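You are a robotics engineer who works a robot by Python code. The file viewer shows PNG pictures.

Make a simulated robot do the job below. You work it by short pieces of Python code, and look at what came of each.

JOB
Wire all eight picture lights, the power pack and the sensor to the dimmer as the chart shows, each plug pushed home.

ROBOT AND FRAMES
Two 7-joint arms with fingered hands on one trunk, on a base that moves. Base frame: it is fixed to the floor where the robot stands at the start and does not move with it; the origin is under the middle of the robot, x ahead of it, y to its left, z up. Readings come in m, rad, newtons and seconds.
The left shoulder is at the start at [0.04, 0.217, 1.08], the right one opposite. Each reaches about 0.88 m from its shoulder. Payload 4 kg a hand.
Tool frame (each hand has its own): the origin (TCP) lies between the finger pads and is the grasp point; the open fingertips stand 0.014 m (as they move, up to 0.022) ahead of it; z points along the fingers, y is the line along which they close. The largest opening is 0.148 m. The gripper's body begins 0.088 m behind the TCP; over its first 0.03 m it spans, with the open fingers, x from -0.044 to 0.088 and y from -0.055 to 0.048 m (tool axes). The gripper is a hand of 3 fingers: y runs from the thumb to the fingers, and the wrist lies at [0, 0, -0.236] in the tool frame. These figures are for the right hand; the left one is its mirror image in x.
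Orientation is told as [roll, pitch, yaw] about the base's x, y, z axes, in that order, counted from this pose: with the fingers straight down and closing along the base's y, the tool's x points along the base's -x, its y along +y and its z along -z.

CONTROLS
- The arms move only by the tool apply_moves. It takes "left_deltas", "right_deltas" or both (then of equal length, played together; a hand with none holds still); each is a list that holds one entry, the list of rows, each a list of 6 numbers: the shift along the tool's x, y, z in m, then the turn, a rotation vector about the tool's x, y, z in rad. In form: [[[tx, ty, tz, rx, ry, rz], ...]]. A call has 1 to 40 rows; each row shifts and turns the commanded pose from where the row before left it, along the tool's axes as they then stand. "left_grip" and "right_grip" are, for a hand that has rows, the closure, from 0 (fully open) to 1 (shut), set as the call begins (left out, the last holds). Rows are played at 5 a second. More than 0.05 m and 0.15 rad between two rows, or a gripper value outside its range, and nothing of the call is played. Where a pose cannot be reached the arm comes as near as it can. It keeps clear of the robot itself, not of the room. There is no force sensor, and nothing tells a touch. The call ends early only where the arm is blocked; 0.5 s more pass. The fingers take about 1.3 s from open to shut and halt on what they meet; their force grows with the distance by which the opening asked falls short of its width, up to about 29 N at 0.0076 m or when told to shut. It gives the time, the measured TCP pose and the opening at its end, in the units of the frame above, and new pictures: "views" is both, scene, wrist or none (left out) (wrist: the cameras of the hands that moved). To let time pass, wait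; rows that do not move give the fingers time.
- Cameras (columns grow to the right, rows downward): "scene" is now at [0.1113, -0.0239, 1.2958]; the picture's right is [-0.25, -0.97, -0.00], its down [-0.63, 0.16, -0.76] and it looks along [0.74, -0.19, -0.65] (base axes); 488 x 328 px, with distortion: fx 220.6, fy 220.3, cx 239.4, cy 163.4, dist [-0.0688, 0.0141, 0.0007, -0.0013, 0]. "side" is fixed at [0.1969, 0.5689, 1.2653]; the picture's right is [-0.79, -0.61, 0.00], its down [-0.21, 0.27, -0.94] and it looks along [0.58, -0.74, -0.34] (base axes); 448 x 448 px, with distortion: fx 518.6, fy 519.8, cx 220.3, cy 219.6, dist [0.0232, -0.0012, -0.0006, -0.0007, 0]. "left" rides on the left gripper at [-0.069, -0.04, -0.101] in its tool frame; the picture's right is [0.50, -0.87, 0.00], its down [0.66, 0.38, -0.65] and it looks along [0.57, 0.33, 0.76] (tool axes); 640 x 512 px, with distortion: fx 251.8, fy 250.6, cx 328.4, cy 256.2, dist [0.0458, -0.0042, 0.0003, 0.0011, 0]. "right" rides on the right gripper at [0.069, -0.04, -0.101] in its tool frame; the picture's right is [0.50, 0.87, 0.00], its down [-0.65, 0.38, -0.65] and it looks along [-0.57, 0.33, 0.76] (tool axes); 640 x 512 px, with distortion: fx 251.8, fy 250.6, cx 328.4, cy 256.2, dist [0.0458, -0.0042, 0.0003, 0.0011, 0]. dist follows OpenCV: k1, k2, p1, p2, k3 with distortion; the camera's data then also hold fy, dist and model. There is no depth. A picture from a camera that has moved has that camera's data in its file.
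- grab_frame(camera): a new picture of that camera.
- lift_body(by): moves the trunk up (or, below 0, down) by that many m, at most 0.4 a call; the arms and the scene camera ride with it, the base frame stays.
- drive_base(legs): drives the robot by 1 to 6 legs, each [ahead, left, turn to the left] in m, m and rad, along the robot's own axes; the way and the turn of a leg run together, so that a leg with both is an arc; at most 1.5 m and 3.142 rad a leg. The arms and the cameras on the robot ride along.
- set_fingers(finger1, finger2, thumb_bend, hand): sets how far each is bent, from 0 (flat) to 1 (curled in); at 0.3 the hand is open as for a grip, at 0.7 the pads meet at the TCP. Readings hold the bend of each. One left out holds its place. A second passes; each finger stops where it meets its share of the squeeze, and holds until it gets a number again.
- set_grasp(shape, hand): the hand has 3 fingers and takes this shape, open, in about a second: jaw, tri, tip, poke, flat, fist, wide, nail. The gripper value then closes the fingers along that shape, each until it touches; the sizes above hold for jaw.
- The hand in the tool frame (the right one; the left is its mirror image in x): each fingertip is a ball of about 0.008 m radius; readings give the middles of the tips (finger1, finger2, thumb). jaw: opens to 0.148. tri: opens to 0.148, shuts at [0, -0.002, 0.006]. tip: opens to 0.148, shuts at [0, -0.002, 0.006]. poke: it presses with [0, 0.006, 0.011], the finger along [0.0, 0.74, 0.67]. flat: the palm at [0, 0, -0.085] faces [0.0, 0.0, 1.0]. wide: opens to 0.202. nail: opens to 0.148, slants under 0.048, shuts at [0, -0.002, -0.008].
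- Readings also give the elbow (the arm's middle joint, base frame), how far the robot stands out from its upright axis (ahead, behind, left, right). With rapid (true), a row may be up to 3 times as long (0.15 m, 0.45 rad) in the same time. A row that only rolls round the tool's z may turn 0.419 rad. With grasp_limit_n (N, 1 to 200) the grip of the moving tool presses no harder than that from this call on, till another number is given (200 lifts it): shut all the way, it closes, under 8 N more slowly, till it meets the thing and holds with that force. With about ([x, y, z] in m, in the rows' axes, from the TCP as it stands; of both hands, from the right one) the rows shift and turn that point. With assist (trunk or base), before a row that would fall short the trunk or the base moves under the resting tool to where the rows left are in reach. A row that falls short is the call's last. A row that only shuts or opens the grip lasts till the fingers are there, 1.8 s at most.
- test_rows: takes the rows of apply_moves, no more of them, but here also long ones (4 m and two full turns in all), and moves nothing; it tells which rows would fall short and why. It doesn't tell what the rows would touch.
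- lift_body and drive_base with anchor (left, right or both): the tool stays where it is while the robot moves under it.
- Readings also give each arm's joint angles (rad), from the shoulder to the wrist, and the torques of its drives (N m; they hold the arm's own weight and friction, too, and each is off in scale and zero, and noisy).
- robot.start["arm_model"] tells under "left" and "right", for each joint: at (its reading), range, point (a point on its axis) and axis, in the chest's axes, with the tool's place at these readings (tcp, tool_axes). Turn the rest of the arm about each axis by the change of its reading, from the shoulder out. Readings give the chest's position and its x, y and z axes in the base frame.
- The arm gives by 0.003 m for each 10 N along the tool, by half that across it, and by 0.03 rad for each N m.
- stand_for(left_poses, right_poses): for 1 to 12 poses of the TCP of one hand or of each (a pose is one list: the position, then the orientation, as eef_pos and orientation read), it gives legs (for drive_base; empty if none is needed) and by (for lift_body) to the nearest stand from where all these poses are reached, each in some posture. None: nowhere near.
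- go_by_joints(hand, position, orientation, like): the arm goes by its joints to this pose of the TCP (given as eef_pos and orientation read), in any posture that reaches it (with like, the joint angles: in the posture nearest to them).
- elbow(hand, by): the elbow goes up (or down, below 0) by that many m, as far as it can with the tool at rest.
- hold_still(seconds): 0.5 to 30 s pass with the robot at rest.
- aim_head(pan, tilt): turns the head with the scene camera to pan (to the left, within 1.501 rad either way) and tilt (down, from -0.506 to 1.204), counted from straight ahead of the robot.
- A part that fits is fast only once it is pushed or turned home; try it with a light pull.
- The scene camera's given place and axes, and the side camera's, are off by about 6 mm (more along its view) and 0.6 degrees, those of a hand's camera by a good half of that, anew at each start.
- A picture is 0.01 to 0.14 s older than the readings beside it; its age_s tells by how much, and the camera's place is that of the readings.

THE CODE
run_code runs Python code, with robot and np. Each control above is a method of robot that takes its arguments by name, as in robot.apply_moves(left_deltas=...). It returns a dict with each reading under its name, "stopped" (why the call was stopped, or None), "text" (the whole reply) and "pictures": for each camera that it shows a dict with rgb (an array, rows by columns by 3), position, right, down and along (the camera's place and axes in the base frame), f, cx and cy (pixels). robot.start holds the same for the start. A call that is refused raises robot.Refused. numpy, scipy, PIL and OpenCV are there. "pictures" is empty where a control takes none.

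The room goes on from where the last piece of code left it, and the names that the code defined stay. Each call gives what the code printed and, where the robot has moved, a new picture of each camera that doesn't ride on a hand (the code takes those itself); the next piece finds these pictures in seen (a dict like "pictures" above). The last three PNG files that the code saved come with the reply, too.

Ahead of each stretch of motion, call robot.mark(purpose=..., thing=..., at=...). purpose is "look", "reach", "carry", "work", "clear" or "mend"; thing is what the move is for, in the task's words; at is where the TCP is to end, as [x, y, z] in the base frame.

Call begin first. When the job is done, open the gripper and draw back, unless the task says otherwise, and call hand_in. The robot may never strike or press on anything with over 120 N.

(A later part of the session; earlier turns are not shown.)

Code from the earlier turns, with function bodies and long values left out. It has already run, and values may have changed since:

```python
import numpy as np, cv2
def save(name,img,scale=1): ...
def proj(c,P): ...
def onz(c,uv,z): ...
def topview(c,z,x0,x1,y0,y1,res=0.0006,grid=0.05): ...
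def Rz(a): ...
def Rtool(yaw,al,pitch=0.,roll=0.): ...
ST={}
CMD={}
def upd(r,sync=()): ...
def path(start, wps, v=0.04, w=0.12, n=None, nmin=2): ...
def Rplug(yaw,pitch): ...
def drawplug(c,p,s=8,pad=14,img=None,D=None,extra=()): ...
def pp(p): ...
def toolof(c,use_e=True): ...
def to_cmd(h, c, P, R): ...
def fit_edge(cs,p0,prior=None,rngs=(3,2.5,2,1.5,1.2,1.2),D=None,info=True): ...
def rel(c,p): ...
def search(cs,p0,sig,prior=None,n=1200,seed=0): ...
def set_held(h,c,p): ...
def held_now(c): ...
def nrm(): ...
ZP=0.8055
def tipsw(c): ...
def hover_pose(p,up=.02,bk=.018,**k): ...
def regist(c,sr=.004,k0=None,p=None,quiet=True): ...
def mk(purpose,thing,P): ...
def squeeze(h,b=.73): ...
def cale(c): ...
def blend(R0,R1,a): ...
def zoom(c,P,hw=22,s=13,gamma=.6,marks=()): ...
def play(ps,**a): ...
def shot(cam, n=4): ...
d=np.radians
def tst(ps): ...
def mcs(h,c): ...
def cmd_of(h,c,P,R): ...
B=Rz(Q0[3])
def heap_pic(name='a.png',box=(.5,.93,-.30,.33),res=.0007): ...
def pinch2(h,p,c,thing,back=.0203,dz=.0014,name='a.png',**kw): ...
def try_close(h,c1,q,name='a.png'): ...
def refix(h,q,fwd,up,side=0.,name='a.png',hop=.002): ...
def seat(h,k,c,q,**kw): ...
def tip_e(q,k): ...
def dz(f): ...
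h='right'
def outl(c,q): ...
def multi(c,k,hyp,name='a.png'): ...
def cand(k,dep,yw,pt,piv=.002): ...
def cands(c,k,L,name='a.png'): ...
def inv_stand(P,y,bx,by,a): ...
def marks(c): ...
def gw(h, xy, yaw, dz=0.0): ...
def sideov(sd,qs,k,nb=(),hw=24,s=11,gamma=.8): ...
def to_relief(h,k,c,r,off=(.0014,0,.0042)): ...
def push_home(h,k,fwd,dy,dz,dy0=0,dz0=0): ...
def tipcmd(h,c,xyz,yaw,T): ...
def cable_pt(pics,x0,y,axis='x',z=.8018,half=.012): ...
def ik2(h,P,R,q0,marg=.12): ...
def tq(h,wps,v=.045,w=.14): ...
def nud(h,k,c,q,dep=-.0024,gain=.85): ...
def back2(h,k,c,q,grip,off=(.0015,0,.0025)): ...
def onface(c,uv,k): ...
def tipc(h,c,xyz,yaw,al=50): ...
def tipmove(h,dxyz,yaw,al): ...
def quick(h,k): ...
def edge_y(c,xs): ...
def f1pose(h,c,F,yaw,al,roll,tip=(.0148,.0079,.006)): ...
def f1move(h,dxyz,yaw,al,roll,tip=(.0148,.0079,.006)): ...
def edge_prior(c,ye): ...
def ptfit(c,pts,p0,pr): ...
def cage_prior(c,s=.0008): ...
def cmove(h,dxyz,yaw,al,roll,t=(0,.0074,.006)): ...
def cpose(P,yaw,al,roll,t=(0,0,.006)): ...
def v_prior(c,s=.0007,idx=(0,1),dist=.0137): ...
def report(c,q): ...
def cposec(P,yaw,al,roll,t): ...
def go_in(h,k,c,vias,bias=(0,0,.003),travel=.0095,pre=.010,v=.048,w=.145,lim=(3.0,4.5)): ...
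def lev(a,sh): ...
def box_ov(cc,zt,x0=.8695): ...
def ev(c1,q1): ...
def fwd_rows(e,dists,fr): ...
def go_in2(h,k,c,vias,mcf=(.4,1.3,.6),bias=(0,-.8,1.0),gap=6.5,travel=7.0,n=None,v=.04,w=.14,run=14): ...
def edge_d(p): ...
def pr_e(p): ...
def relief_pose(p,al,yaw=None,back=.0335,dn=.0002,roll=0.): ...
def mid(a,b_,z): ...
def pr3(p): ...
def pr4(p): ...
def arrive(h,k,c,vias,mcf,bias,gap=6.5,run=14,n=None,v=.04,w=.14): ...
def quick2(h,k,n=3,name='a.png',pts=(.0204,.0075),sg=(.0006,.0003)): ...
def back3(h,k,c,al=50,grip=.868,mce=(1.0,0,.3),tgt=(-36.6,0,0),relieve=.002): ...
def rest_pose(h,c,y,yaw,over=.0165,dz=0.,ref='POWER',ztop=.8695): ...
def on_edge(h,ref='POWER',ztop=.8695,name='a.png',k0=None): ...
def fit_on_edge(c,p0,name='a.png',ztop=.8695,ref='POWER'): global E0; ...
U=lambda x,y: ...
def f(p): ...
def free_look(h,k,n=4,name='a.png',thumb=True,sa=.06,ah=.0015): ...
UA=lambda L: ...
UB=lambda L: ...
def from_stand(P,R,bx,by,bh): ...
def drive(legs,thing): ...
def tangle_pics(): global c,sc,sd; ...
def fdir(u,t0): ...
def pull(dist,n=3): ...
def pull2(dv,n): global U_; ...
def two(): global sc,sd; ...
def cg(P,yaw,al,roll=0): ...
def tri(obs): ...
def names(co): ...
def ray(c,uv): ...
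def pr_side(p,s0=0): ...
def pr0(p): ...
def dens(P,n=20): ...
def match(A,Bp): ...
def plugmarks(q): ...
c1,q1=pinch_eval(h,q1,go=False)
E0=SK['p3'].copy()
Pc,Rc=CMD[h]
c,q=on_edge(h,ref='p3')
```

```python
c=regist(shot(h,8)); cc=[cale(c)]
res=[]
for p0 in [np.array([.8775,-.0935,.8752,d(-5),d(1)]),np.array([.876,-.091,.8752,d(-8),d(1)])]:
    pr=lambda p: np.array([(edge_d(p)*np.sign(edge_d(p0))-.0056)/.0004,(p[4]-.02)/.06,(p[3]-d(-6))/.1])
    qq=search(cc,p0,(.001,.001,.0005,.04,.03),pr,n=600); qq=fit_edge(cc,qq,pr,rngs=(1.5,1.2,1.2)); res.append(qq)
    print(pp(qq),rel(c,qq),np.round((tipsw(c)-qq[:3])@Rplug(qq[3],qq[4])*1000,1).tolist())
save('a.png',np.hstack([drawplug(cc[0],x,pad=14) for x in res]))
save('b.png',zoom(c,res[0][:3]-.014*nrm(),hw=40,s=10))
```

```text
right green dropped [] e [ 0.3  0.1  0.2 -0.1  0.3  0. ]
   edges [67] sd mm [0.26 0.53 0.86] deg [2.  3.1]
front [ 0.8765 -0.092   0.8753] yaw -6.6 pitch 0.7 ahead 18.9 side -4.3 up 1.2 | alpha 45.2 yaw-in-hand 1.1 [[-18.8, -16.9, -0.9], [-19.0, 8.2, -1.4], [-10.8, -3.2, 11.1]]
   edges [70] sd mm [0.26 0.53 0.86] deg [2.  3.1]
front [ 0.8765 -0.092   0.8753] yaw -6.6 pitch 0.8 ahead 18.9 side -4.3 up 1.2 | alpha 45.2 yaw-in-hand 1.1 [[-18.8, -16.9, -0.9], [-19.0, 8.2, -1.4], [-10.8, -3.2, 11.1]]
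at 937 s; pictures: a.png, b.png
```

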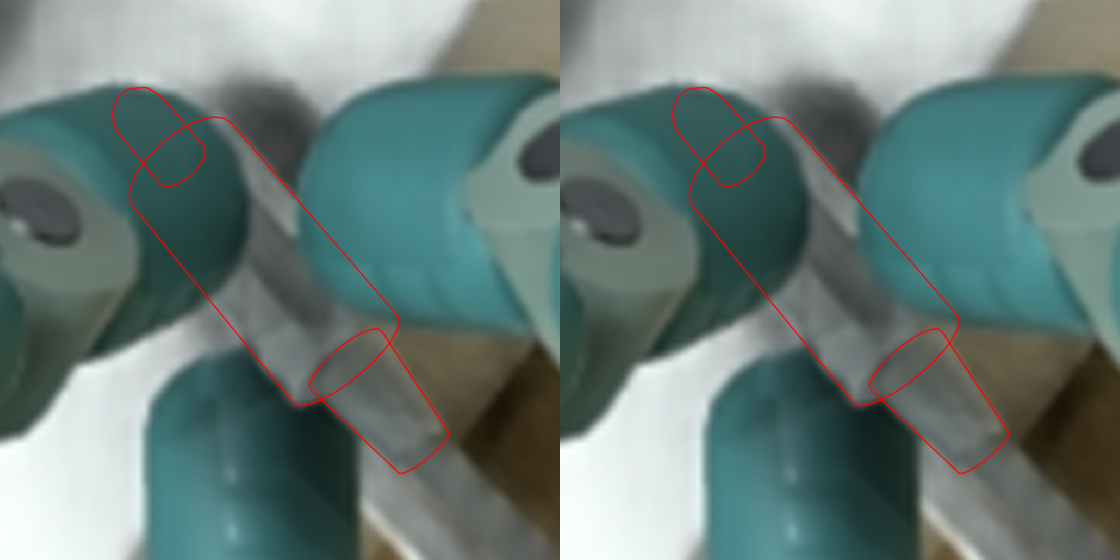

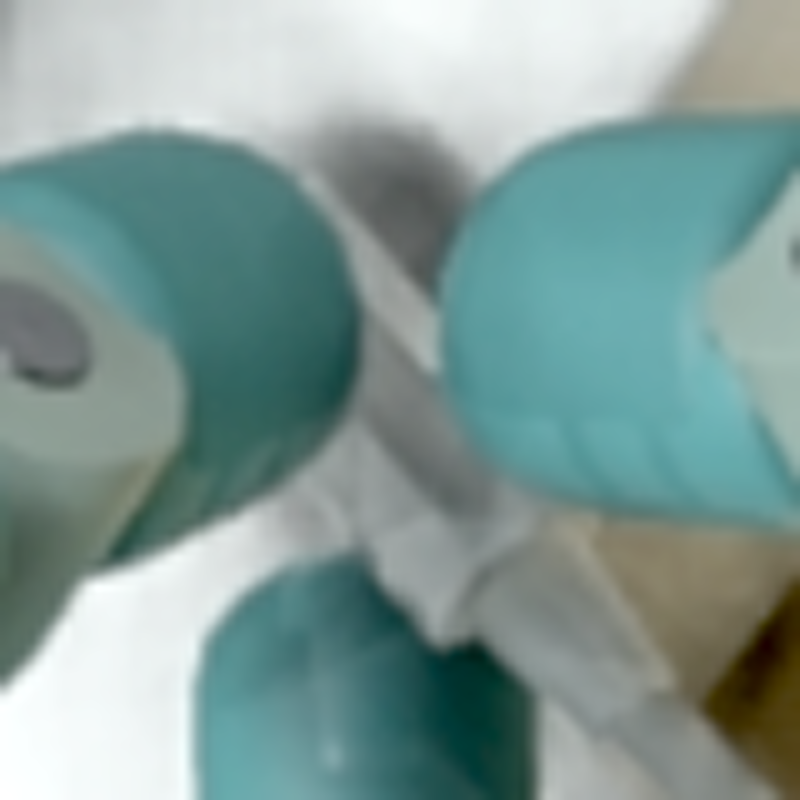

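```python
r=upd(robot.hold_still(seconds=.5))
print(np.round(1000*np.array(ST['right_fingertips']),1), ST['right_bend'],ST['right_joint torques'])
c=regist(shot(h,6)); cc=[cale(c)]
qq=search(cc,res[0],(.001,.001,.0005,.04,.03),pr,n=600); qq=fit_edge(cc,qq,pr,rngs=(1.5,1.2,1.2))
print(pp(qq),rel(c,qq),np.round((tipsw(c)-qq[:3])@Rplug(qq[3],qq[4])*1000,1).tolist(),np.round((tipsw(c)-E0)@B*1000,1).tolist(),np.round(mcs(h,c)*1000,1))
def ball(c,P,r=.008):
    v=P-c['position']; v/=np.linalg.norm(v); a=np.cross(v,[0,0,1]); a/=np.linalg.norm(a); b=np.cross(v,a)
    t=np.linspace(0,2*np.pi,40)[:,None]; return P+r*(np.cos(t)*a+np.sin(t)*b)
save('b.png',zoom(c,qq[:3]-.014*nrm(),hw=40,s=10,marks=[ball(c,P) for P in tipsw(c)]))
save('a.png',drawplug(cc[0],qq,pad=14))
```

```text
[[ 18.5   6.3   9. ]
 [ -7.9   5.6   8.1]
 [  0.6 -10.8   8.1]] [0.63, 0.68, 0.7] [16.53, 1.4, 4.16, -0.4, -0.25, -0.61, -0.06]
   right green dropped [] e [-0.5 -0.  -0.2  0.1 -0.4 -0.1]
   edges [41] sd mm [0.33 0.5  1.  ] deg [1.6 3.3]
front [ 0.8785 -0.0937  0.8757] yaw 2.3 pitch 2.3 ahead 22.5 side 0.0 up 0.0 | alpha 43.8 yaw-in-hand -7.5 [[-24.1, -13.0, -0.5], [-20.8, 13.1, 0.5], [-10.2, 3.2, 11.9]] [[-7.3, -17.4, 4.7], [-5.7, 9.0, 5.9], [5.1, -0.3, 17.7]] [-0.9  2.   5.1]
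at 938 s; pictures: scene, side, b.png, a.png
```

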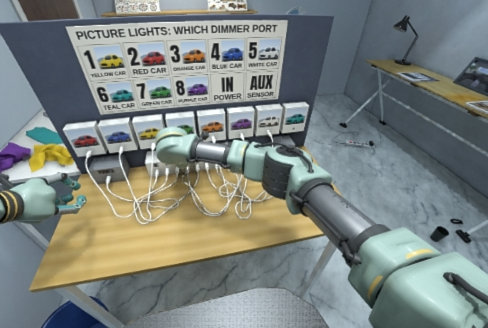

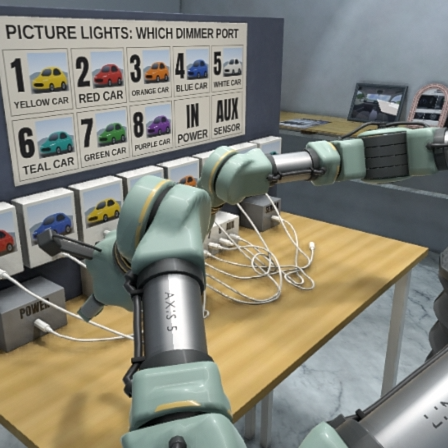

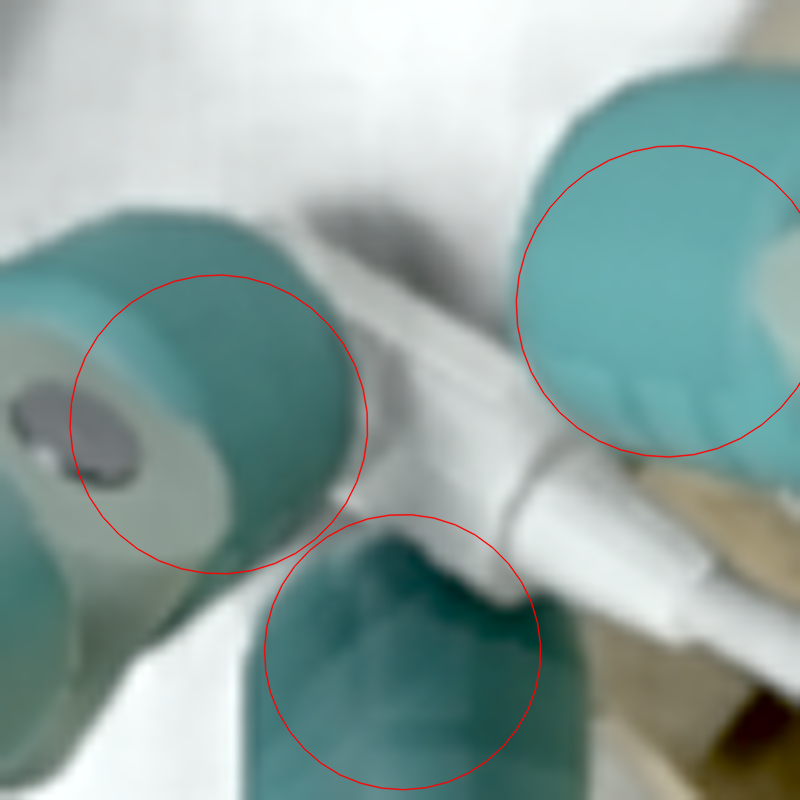

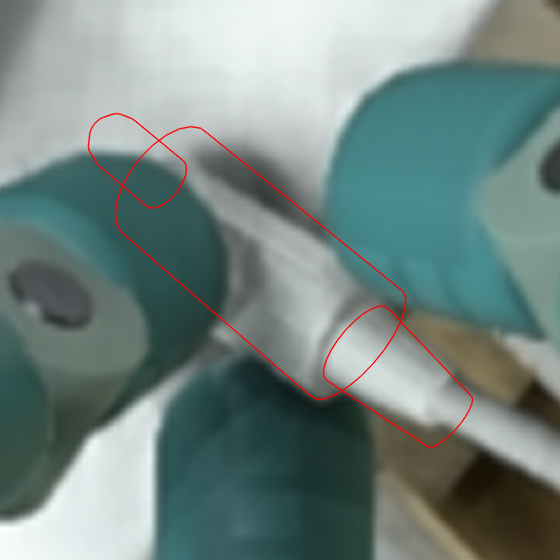

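```python
squeeze(h,.73)
Pc,Rc=CMD[h]
play({h:[(Pc+[0,.0005,.003],Rc)]})
c=regist(shot(h,4)); cc=[cale(c)]
print(np.round(1000*np.array(ST['right_fingertips']),1), ST['right_bend'],np.round((tipsw(c)-E0)@B*1000,1).tolist(),np.round(mcs(h,c)*1000,1))
save('b.png',zoom(c,qq[:3]-.014*nrm(),hw=40,s=10,marks=[ball(c,P) for P in tipsw(c)]))
```

```text
tips [[4.6, 12.7, 6.2], [-11.1, -2.9, 3.4], [0.2, -11.7, 8.9]]
  right t=939.4 m-c [ 1.9 -1.6  4.3] q [ 1.34  0.03 -1.47  1.06  0.98 -1.46 -1.45]
   right green dropped [] e [-0.5  0.1 -0.2 -0.  -0.4 -0.1]
[[  3.9  13.1   5.1]
 [-11.1  -2.9   3.4]
 [  1.1 -11.1   7.8]] [0.69, 0.7, 0.7] [[-12.4, -5.2, 2.7], [-1.5, 9.1, 15.3], [6.5, -3.7, 18.3]] [ 0.5 -1.5  2.2]
at 939 s; pictures: scene, side, b.png
```

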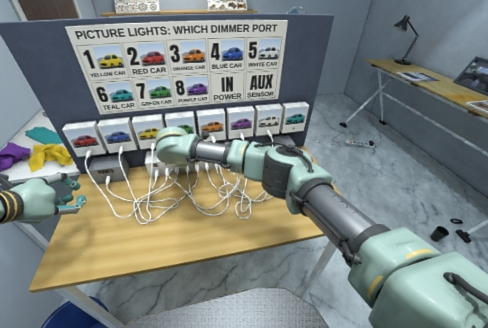

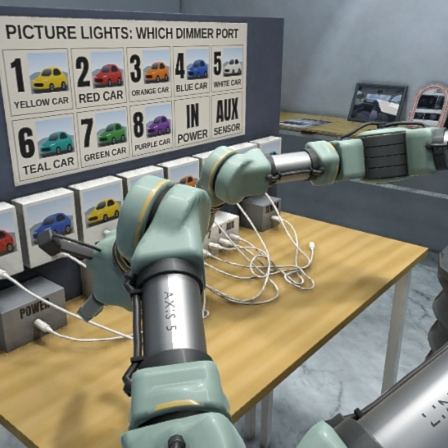

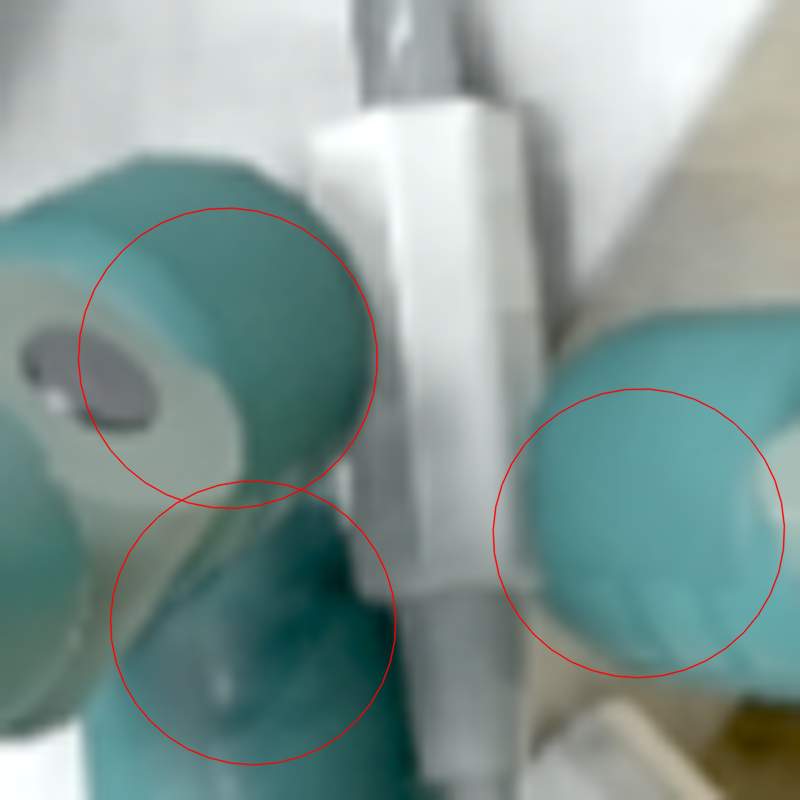

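```python
Pf_=onz(cc[0],proj(cc[0],qq[:3]-.014*nrm())+np.array([420-400,115-400])/10,.876)
Pr_=onz(cc[0],proj(cc[0],qq[:3]-.014*nrm())+np.array([465-400,590-400])/10,.876)
print(Pf_,Pr_,np.linalg.norm(Pf_-Pr_))
p0=np.r_[Pf_,np.arctan2(*(Pf_-Pr_)[[1,0]]),0]
res=[]
for dp in [0,-.15,.15]:
    pr2=lambda p: np.array([(p[2]-.876)/.005,(p[4])/.3])
    x=search(cc,p0+[0,0,0,0,dp],(.0015,.0015,.0015,.08,.08),pr2,n=700); x=fit_edge(cc,x,pr2,rngs=(1.5,1.2,1.2)); res.append(x)
    print(pp(x),'edge',edge_d(x),np.round((tipsw(c)-x[:3])@Rplug(x[3],x[4])*1000,1).tolist())
save('a.png',np.hstack([drawplug(cc[0],res[0],pad=14),cv2.resize(c['rgb'],(700,560))]))
```

```text
[ 0.8721 -0.1073  0.876 ] [ 0.8545 -0.0876  0.876 ] 0.02638993838346624
   edges [119] sd mm [0.59 0.34 0.87] deg [1.2 1.6]
front [ 0.8744 -0.1051  0.8738] yaw -43.6 pitch -5.5 edge 0.005857361198164618 [[-24.0, -9.8, -3.9], [-26.7, 8.2, 8.5], [-12.6, 4.0, 12.8]]
   edges [116] sd mm [0.59 0.34 0.87] deg [1.3 1.6]
front [ 0.8745 -0.1051  0.8737] yaw -44.0 pitch -5.0 edge 0.005633447383396962 [[-24.0, -10.0, -3.6], [-26.7, 7.9, 8.8], [-12.6, 3.9, 13.0]]
   edges [118] sd mm [0.58 0.32 0.83] deg [2.6 3.4]
front [ 0.8733 -0.1055  0.8752] yaw -50.7 pitch 3.6 edge 0.004640883413605996 [[-22.6, -11.6, -1.6], [-25.5, 6.0, 11.2], [-10.5, 3.7, 13.2]]
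at 939 s; pictures: a.png
```

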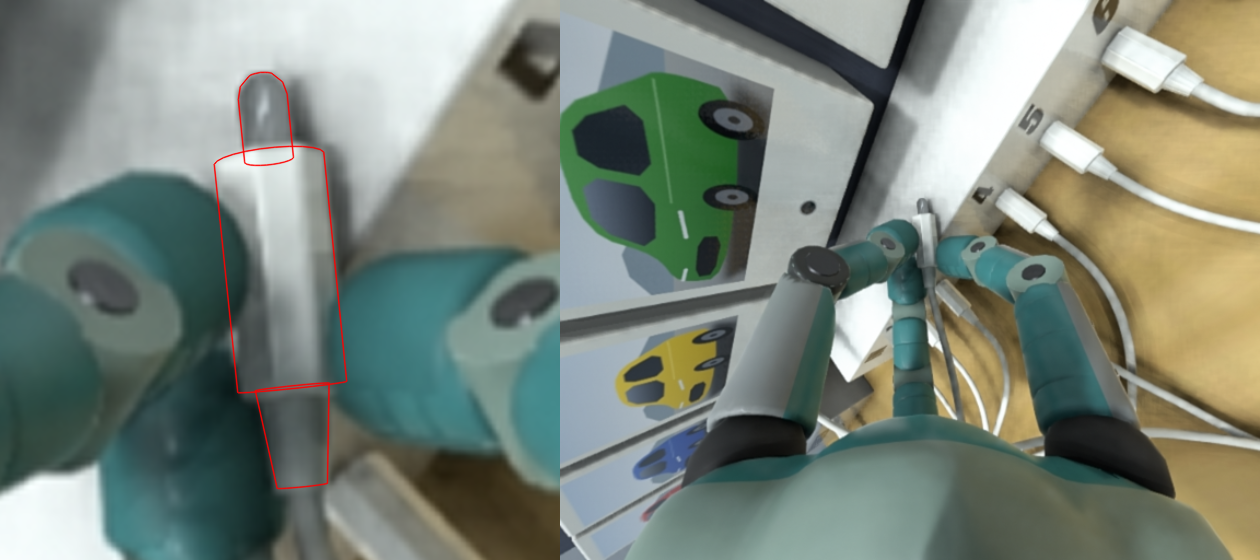

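```python
q=res[0]; set_held(h,c,q)
Pc,Rc=CMD[h]
Pt,Rt=toolof(c)
Rn=Rz(d(24))@Rc
# place: plug front at (.68,-.072), lowest fingertip just on the table
t_front=Rt.T@(q[:3]-Pt)
Pn=np.array([.682,-.074,0])-Rn@t_front
f1=np.array(ST['right_fingertips'])[0]
Pn[2]=.7995+.0085-(Rn@f1)[2]
print(Pn,Pn+Rn@t_front)
wps=[(Pc+[-.006,0,.008],Rc),(Pc+[-.07,.008,.012],blend(Rc,Rn,.35)),(Pn+[.02,0,.03],blend(Rc,Rn,.9)),(Pn+[0,0,.006],Rn),(Pn,Rn)]
ps=path(CMD[h],wps,v=.042)
print(len(ps),tst({h:ps}),[np.round((p-Pn)*1000).tolist() for p,_ in ps])
```

```text
[ 0.6598 -0.0695  0.8209] [ 0.682  -0.074   0.8094]
7 rows: every row is in reach
right fingertips at the last pose, as now bent (base frame): [[0.657, -0.076, 0.81], [0.662, -0.059, 0.822], [0.673, -0.066, 0.825]]
7 True [[183.0, -21.0, 71.0], [147.0, -16.0, 73.0], [107.0, -11.0, 72.0], [68.0, -5.0, 59.0], [33.0, -1.0, 39.0], [5.0, 0.0, 16.0], [0.0, 0.0, 0.0]]
at 939 s; pictures: scene, side
```

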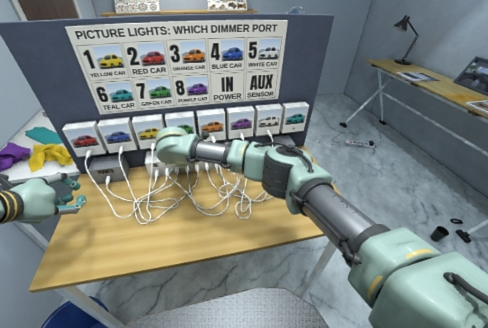

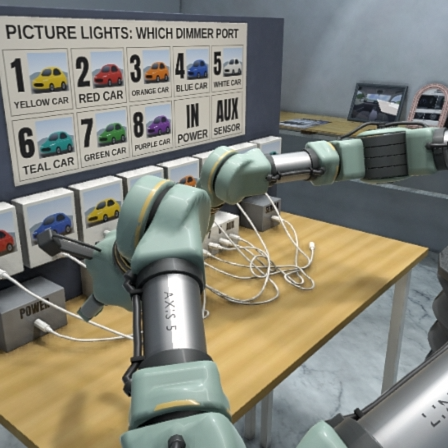

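```python
ps=[(Pc+[-.001,0,.006],Rc)]+ps[:-1]+[(Pn+[0,0,.004],Rn),(Pn,Rn)]
print(tst({h:ps}))
mk('mend','green light plug: set it down to grip anew',Pn)
play({h:ps})
c=regist(shot(h,4)); cc=[cale(c)]
pe=held_now(c)
print(np.round(1000*np.array(ST['right_fingertips']),1),np.round(tipsw(c),4),pp(pe))
save('a.png',np.hstack([drawplug(cc[0],pe,pad=14),cv2.resize(c['rgb'],(700,560))]))
```

```text
9 rows: every row is in reach
right fingertips at the last pose, as now bent (base frame): [[0.657, -0.076, 0.81], [0.662, -0.059, 0.822], [0.673, -0.067, 0.825]]
True
  right t=941.7 m-c [ 1.2 -2.9  1.8] q [ 1.15  0.32 -1.6   1.93  0.84 -1.65 -1.26]
   right  dropped [] e [0. 0. 0. 0. 0. 0.]
[[-10.3  14.7  -1.8]
 [ -3.9  -1.3   2. ]
 [ -0.2 -13.3   7. ]] [[ 0.6459 -0.0652  0.8119]
 [ 0.661  -0.0668  0.8208]
 [ 0.6735 -0.0665  0.826 ]] front [ 0.6823 -0.0756  0.81  ] yaw -19.5 pitch -5.5
at 942 s; pictures: scene, side, a.png
```

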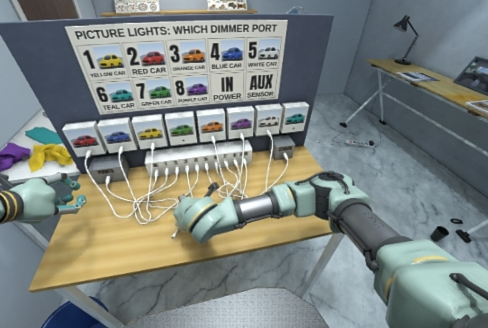

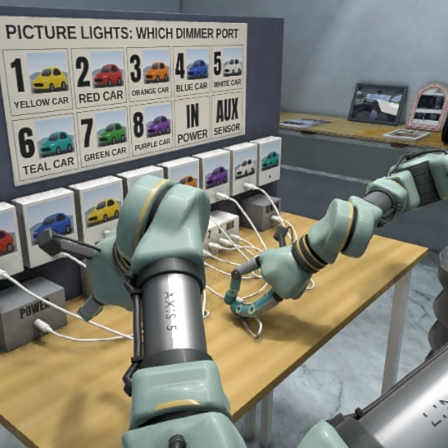

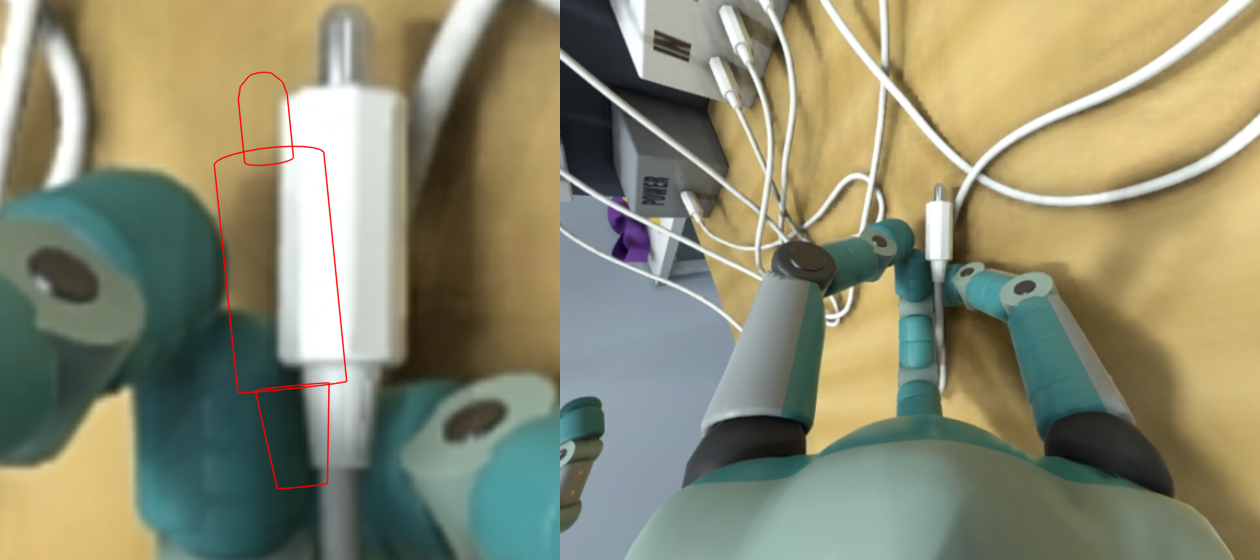

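```python
sd=shot('side',6); sc=shot('scene',6)
save('a.png',cv2.resize(sd['rgb'][230:360,200:330],(910,910),interpolation=cv2.INTER_LANCZOS4))
save('b.png',cv2.resize(sc['rgb'][160:260,150:270],(960,800),interpolation=cv2.INTER_LANCZOS4))
save('c.png',c['rgb'],1.6)
```

```text
at 942 s; pictures: a.png, b.png, c.png
```

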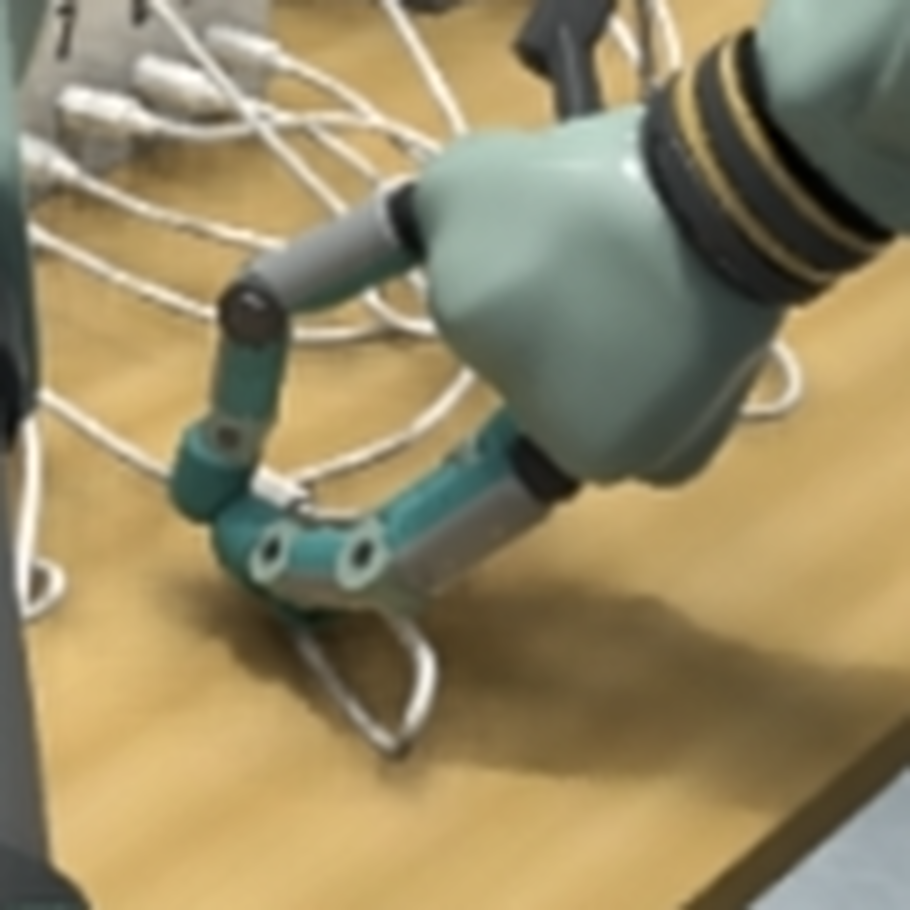

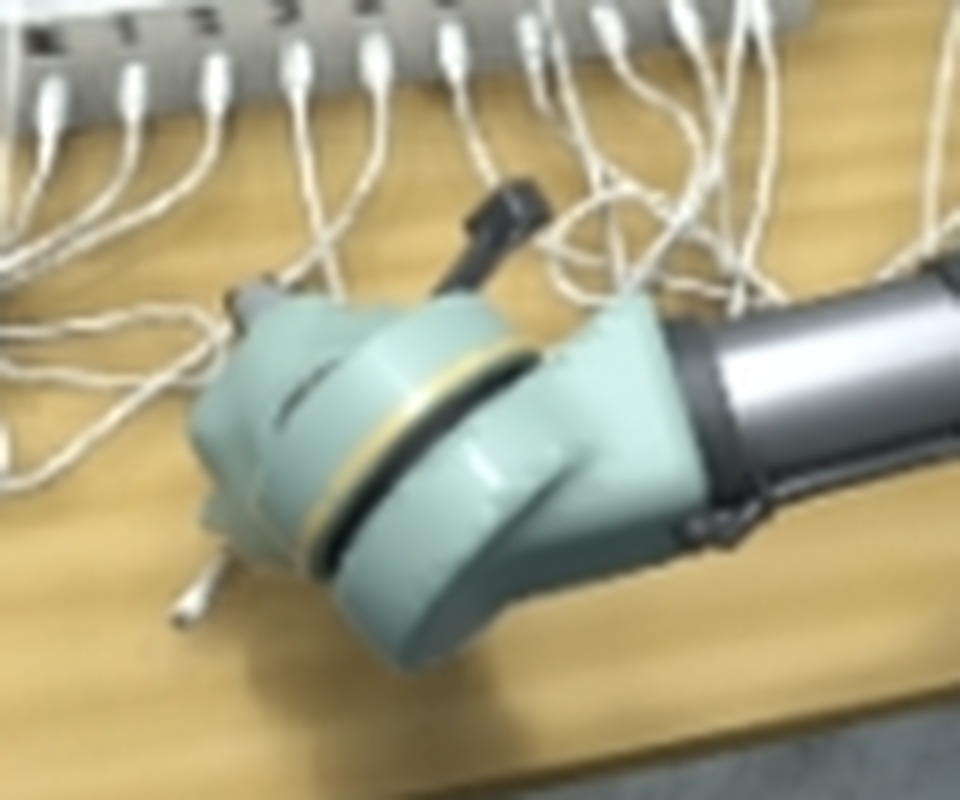

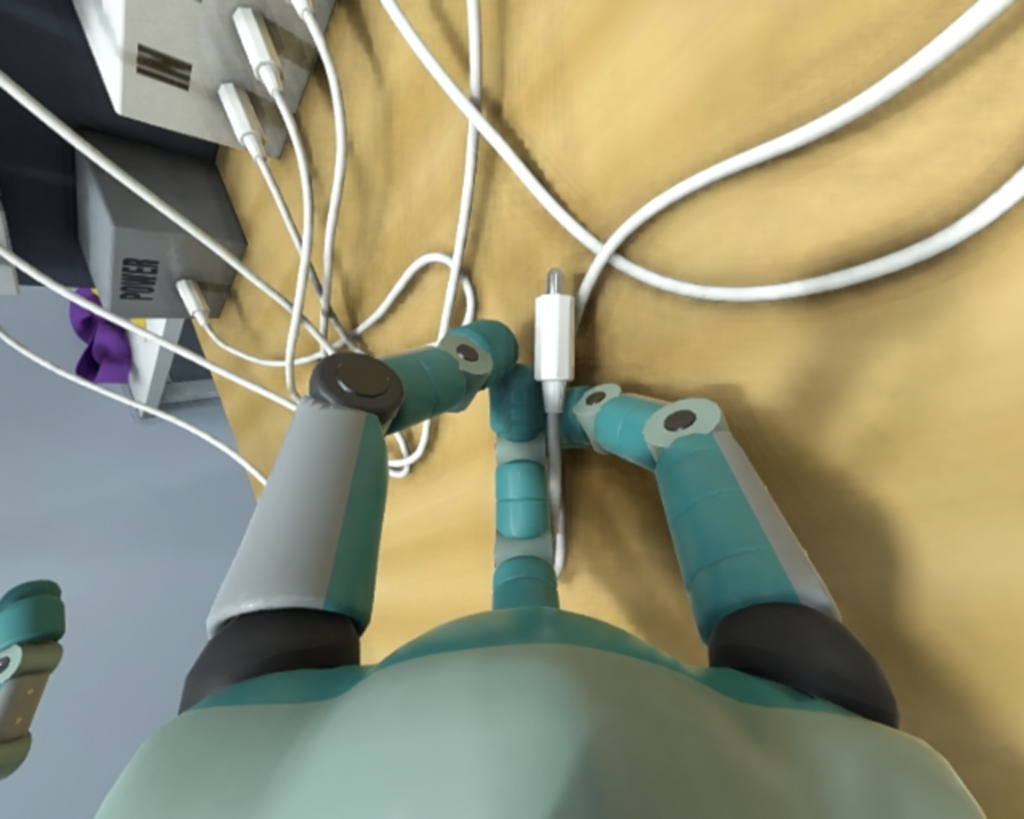

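```python
Pc,Rc=CMD[h]
P1=Pc+[-.002,.024,0]
mk('mend','green light plug: set it down to grip anew',P1)
play({h:[(Pc+[0,.005,.002],Rc),(Pc+[-.001,.014,.002],Rc),(P1+[0,-.002,0],Rc),(P1+[0,0,-.002],Rc)]})
c=shot(h,1); im0=c['rgb']
pq=np.array([.70,-.055,ZP,d(-10),0])
H=hover_pose(pq,al=d(44),up=.028)
Pc,Rc=CMD[h]
ps=[(Pc,Rc)]*2+[(Pc+[0,0,.003],Rc)]+path((Pc+[0,0,.003],Rc),[(Pc+[-.003,0,.02],blend(Rc,H[1],.3)),H],n=5)
print(tst({h:ps}))
play({h:ps},right_grip=.85)
c=regist(shot(h,4))
save('a.png',np.hstack([im0,c['rgb']]),1.1)
```

```text
right t=942.9 m-c [ 0.6 -1.6  3.2] q [ 1.14  0.25 -1.6   1.88  0.85 -1.67 -1.25]
8 rows: every row is in reach
right fingertips at the last pose, as now bent (base frame): [[0.654, -0.038, 0.836], [0.668, -0.047, 0.845], [0.679, -0.053, 0.849]]
True
  right t=945.2 m-c [ 1.4 -0.8  0.4] q [ 1.1   0.04 -1.46  1.72  1.18 -2.31 -0.67]
   right  dropped [] e [0. 0. 0. 0. 0. 0.]
at 945 s; pictures: scene, side, a.png
```

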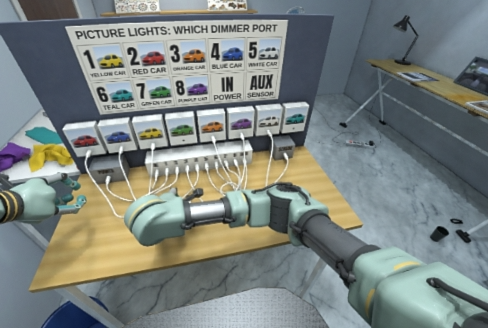

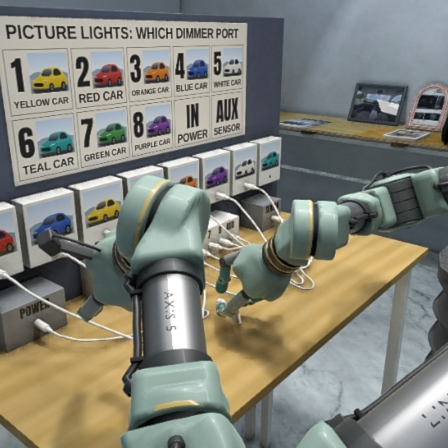

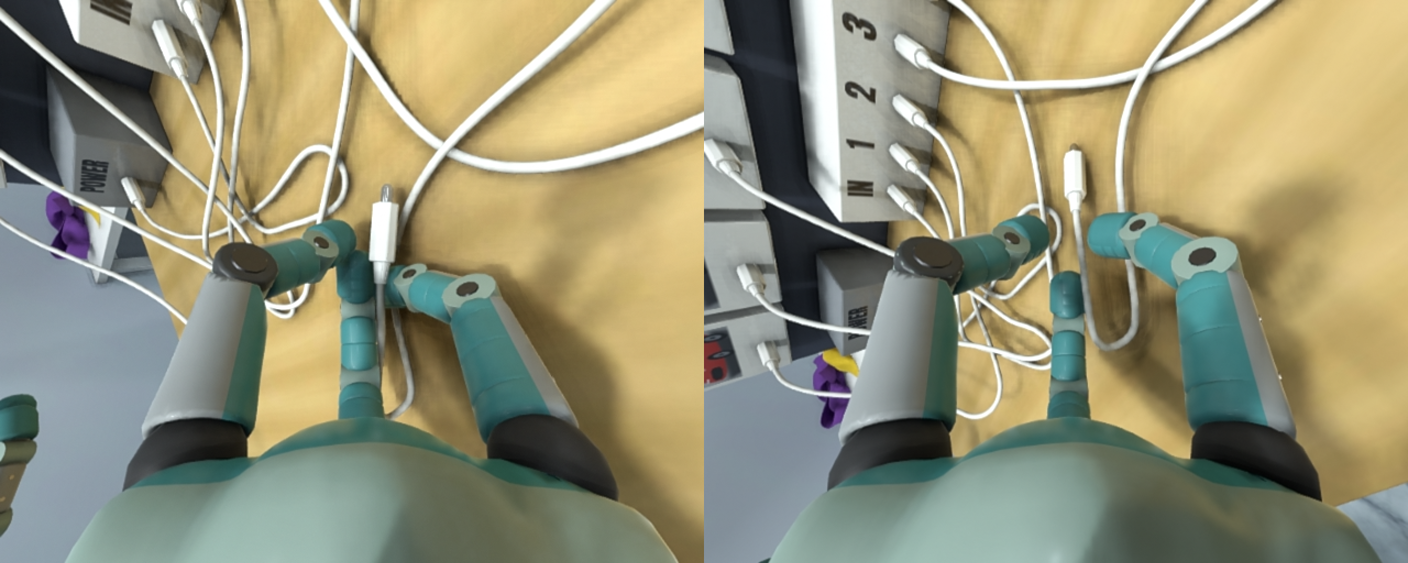

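```python
cc=[cale(c)]
uf=((1075-704)/1.1,152/1.1); ur=((1076-704)/1.1,193/1.1)
res=[]
for zr in [.8055,.810,.815]:
    Pf_=onz(cc[0],uf,.8055); Pr_=onz(cc[0],ur,zr); v_=Pf_-Pr_
    p0=np.r_[Pf_,np.arctan2(v_[1],v_[0]),np.arcsin(v_[2]/np.linalg.norm(v_))]
    prn=lambda p: np.array([(min(p[2]-.0057*np.cos(p[4]),p[2]+.0095*np.sin(p[4])-.002)-.7995)/.0004,(p[4]+.15)/.3])
    x=search(cc,p0,(.002,.002,.0005,.08,.08),prn,n=800); x=fit_edge(cc,x,prn,rngs=(1.5,1.2,1.2)); res.append(x); print(np.linalg.norm(v_),pp(x))
save('a.png',np.hstack([drawplug(cc[0],x,pad=14) for x in res]),.8)
save('b.png',cv2.resize(c['rgb'][90:340,250:450],(800,1000),interpolation=cv2.INTER_CUBIC))
for uv in [(378,170),(380,200),(390,260),(390,295),(365,316)]: print(np.round(onz(cc[0],uv,.8015),4))
```

```text
edges [128] sd mm [0.32 0.12 0.41] deg [0.7 0.8]
0.022539356607804727 front [ 0.7119 -0.0832  0.8057] yaw -38.3 pitch -25.5
   edges [127] sd mm [0.32 0.12 0.41] deg [0.7 0.8]
0.02357878285045619 front [ 0.7119 -0.0832  0.8057] yaw -38.2 pitch -25.6
   edges [123] sd mm [0.32 0.12 0.41] deg [0.7 0.8]
0.026092213140514457 front [ 0.7119 -0.0832  0.8057] yaw -38.1 pitch -25.7
[ 0.6788 -0.082   0.8015]
[ 0.668  -0.0677  0.8015]
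[ 0.6418 -0.0395  0.8015]
[ 0.6288 -0.0194  0.8015]
[0.634  0.008  0.8015]
at 945 s; pictures: a.png, b.png
```

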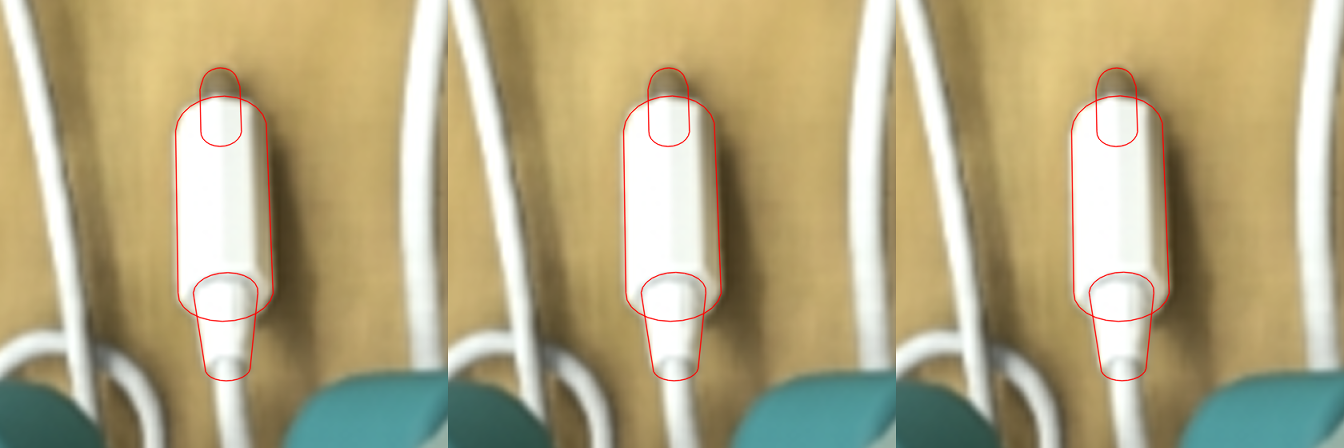

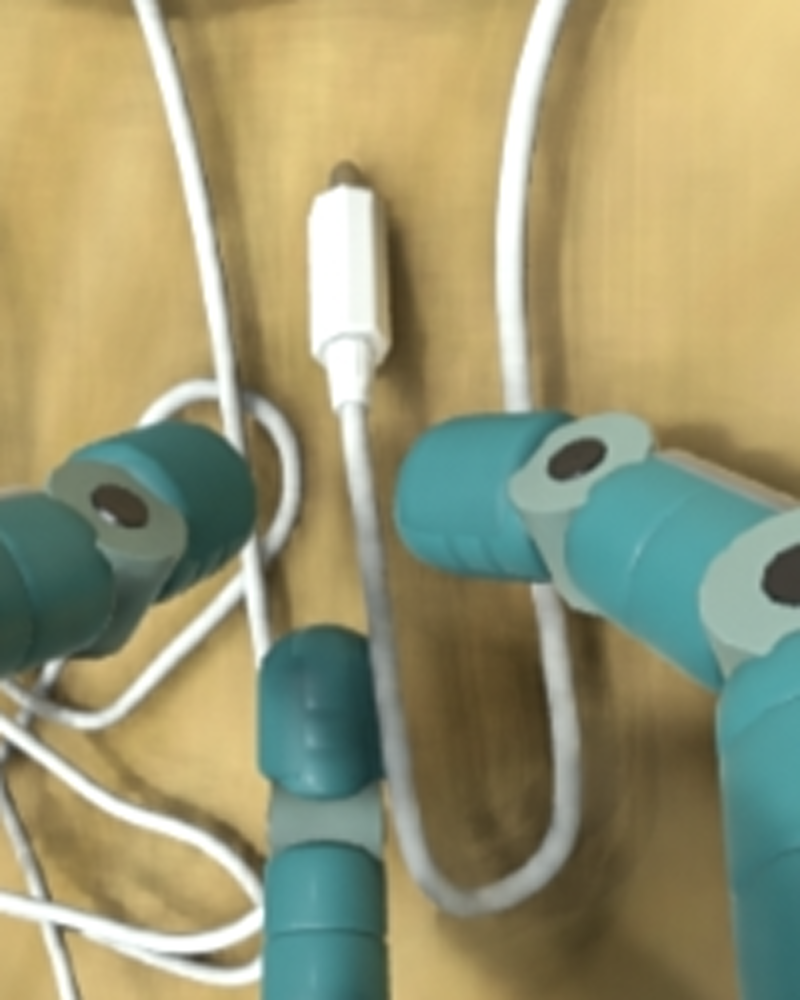

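```python
q=res[0]
def axis_pose(p,back=.021,u=.0005,alpha=50):
    Rp=Rplug(p[3],p[4]); G=p[:3]-back*Rp[:,0]-u*Rp[:,2]
    R=Rtool(p[3],d(alpha)+p[4])
    return G-R@[0,.0074,.006],R
P,R=axis_pose(q)
print(np.round(R[:,2]@Rplug(q[3],q[4]),2), np.round(tipsw(c),4))
Pc,Rc=to_cmd(h,c,P,R); mc=mcs(h,c); print(np.round(mc*1000,1))
Pc=Pc+mc-np.array([.0008,-.001,.001])
t=np.array([0,.0074,.006]); g0=CMD[h][0]+CMD[h][1]@t; g1=Pc+Rc@t
ps=[]
for a,b_ in [(.05,.14),(.18,.38),(.4,.64),(.66,.86),(.88,1),(1,1)]:
    Ra=blend(CMD[h][1],Rc,b_); ps.append((g0+(g1-g0)*a-Ra@t,Ra))
print(tst({h:ps}))
mk('reach','green light plug',Pc)
play({h:ps},right_grip=.862)
c1=regist(shot(h,4)); cc=[cale(c1)]
q1=search(cc,q,(.002,.002,.0005,.06,.08),prn,n=800); q1=fit_edge(cc,q1,prn,rngs=(1.5,1.2,1.2)); print(pp(q1)); ev(c1,q1)
print(np.round((tipsw(c1)-q1[:3])@Rplug(q1[3],q1[4])*1000,1).tolist())
save('a.png',np.hstack([drawplug(cc[0],q1,pad=14),cv2.resize(c1['rgb'],(700,560))]))
```

```text
[ 0.77  0.   -0.64] [[ 0.6594 -0.0637  0.8318]
 [ 0.6649 -0.0302  0.8328]
 [ 0.6826 -0.0516  0.8524]]
[0.5 0.5 1. ]
6 rows: every row is in reach
right fingertips at the last pose, as now bent (base frame): [[0.684, -0.083, 0.814], [0.706, -0.057, 0.814], [0.716, -0.087, 0.826]]
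True
Traceback (most recent call last):
  File "code601", line 16, in <module>
    play({h:ps},right_grip=.862)
    ~~~~^^^^^^^^^^^^^^^^^^^^^^^^
  File "code130", line 15, in play
    r=upd(robot.apply_moves(**{h+'_deltas':[rows[h][i:i+40]] for h in ps},**(a if i==0 else {})))
          ~~~~~~~~~~~~~~~~~^^^^^^^^^^^^^^^^^^^^^^^^^^^^^^^^^^^^^^^^^^^^^^^^^^^^^^^^^^^^^^^^^^^^^
Refused: row 3 steps farther than a row can; nothing moved
at 945 s; pictures: scene, side
```

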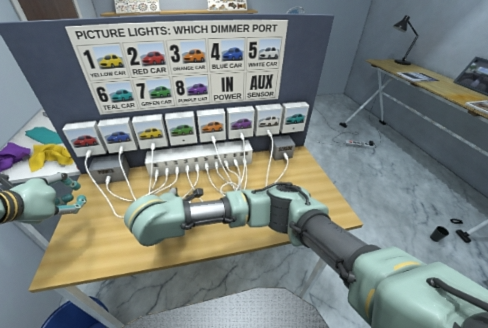

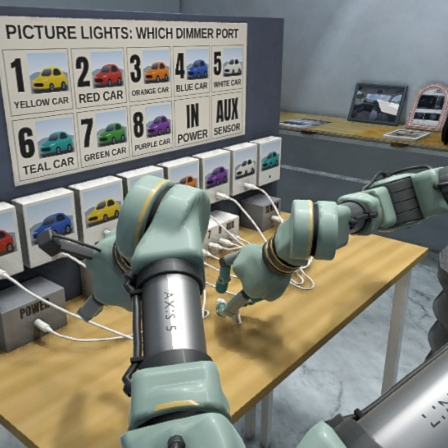

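```python
ps=[]
for a,b_ in [(.04,.12),(.14,.32),(.32,.53),(.54,.73),(.76,.9),(.92,1),(1,1)]:
    Ra=blend(CMD[h][1],Rc,b_); ps.append((g0+(g1-g0)*a-Ra@t,Ra))
print(tst({h:ps}))
play({h:ps},right_grip=.862)
c1=regist(shot(h,4)); cc=[cale(c1)]
q1=search(cc,q,(.002,.002,.0005,.06,.08),prn,n=800); q1=fit_edge(cc,q1,prn,rngs=(1.5,1.2,1.2)); print(pp(q1)); ev(c1,q1)
print(np.round((tipsw(c1)-q1[:3])@Rplug(q1[3],q1[4])*1000,1).tolist())
save('a.png',np.hstack([drawplug(cc[0],q1,pad=14),cv2.resize(c1['rgb'],(700,560))]))
```

```text
7 rows: every row is in reach
right fingertips at the last pose, as now bent (base frame): [[0.684, -0.083, 0.814], [0.705, -0.057, 0.814], [0.716, -0.086, 0.826]]
True
  right t=947.2 m-c [1.2 0.  3.4] q [ 1.14 -0.09 -1.23  1.22  1.47 -2.33 -0.52]
   right  dropped [] e [0. 0. 0. 0. 0. 0.]
   edges [55] sd mm [1.03 0.61 0.84] deg [4.3 5.6]
front [ 0.7185 -0.0793  0.8061] yaw -36.1 pitch -28.5
behind 24.3 side 5.8 tips above axis -4.0 defl -0.1 G [ 0.6964 -0.0702  0.8142] m-c [0.4 0.2 0.9]
[[-26.5, -22.2, -6.0], [-24.1, 10.5, -5.1], [-9.1, -6.3, 16.4]]
at 947 s; pictures: scene, side, a.png
```

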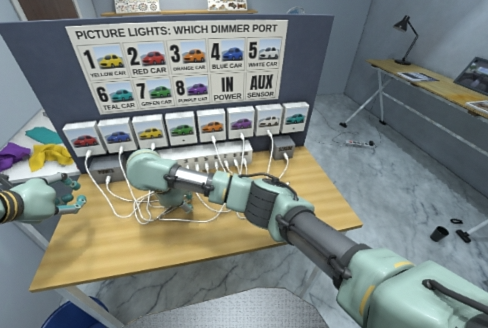

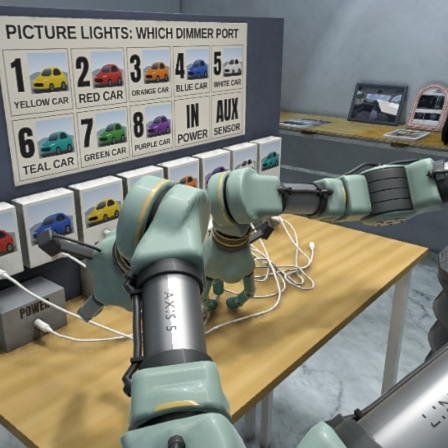

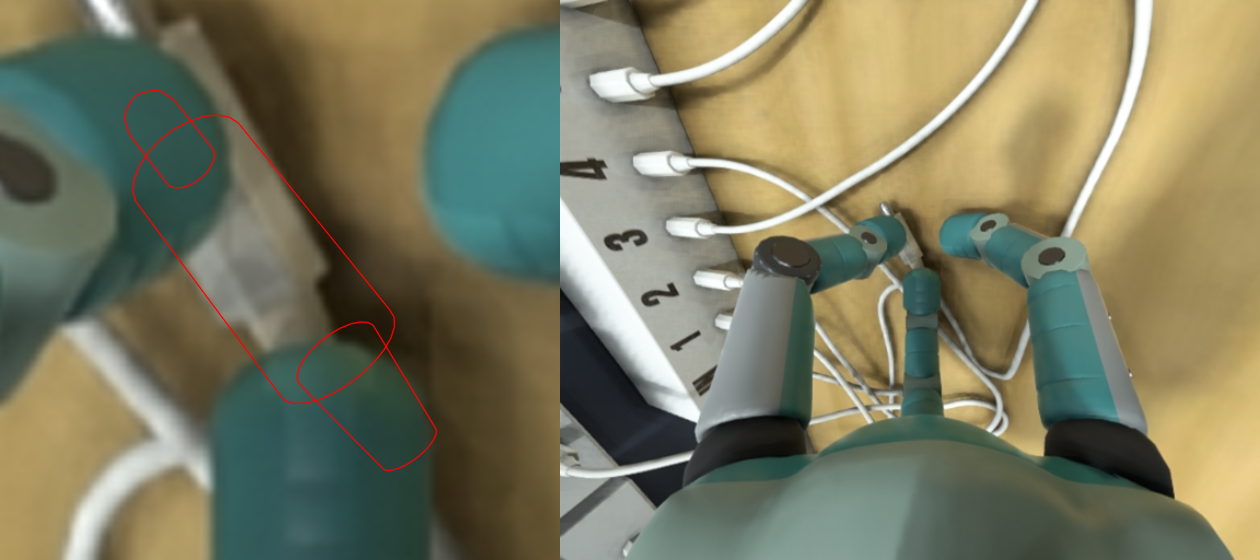

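```python
Pf_=onz(cc[0],((893-560)/1.094,215/1.094),.8055); Pr_=onz(cc[0],((912-560)/1.094,254/1.094),.8055); v_=Pf_-Pr_
p0=np.r_[Pf_,np.arctan2(v_[1],v_[0]),0]; print(pp(p0),np.linalg.norm(v_))
q1=search(cc,p0,(.002,.002,.0005,.08,.05),prn,n=800); q1=fit_edge(cc,q1,prn,rngs=(1.5,1.2,1.2)); print(pp(q1)); ev(c1,q1)
print(np.round((tipsw(c1)-q1[:3])@Rplug(q1[3],q1[4])*1000,1).tolist())
save('a.png',np.hstack([drawplug(cc[0],q1,pad=14),cv2.resize(c1['rgb'][120:420,220:480],(485,560),interpolation=cv2.INTER_CUBIC)]))
save('b.png',topview(cc[0],.803,.6,.85,-.2,.05,res=.0003))
```

```text
front [ 0.7206 -0.0913  0.8055] yaw -69.2 pitch 0.0 0.02344850596839126
   edges [115] sd mm [0.23 0.14 0.39] deg [1.3 2.2]
front [ 0.7226 -0.0897  0.8051] yaw -69.4 pitch 6.2
behind 26.3 side 17.7 tips above axis 11.9 defl -0.1 G [ 0.6964 -0.0702  0.8142] m-c [0.4 0.2 0.9]
[[-20.0, -33.0, 10.5], [-35.7, -4.2, 11.9], [-5.8, -5.4, 20.4]]
at 947 s; pictures: a.png, b.png
```

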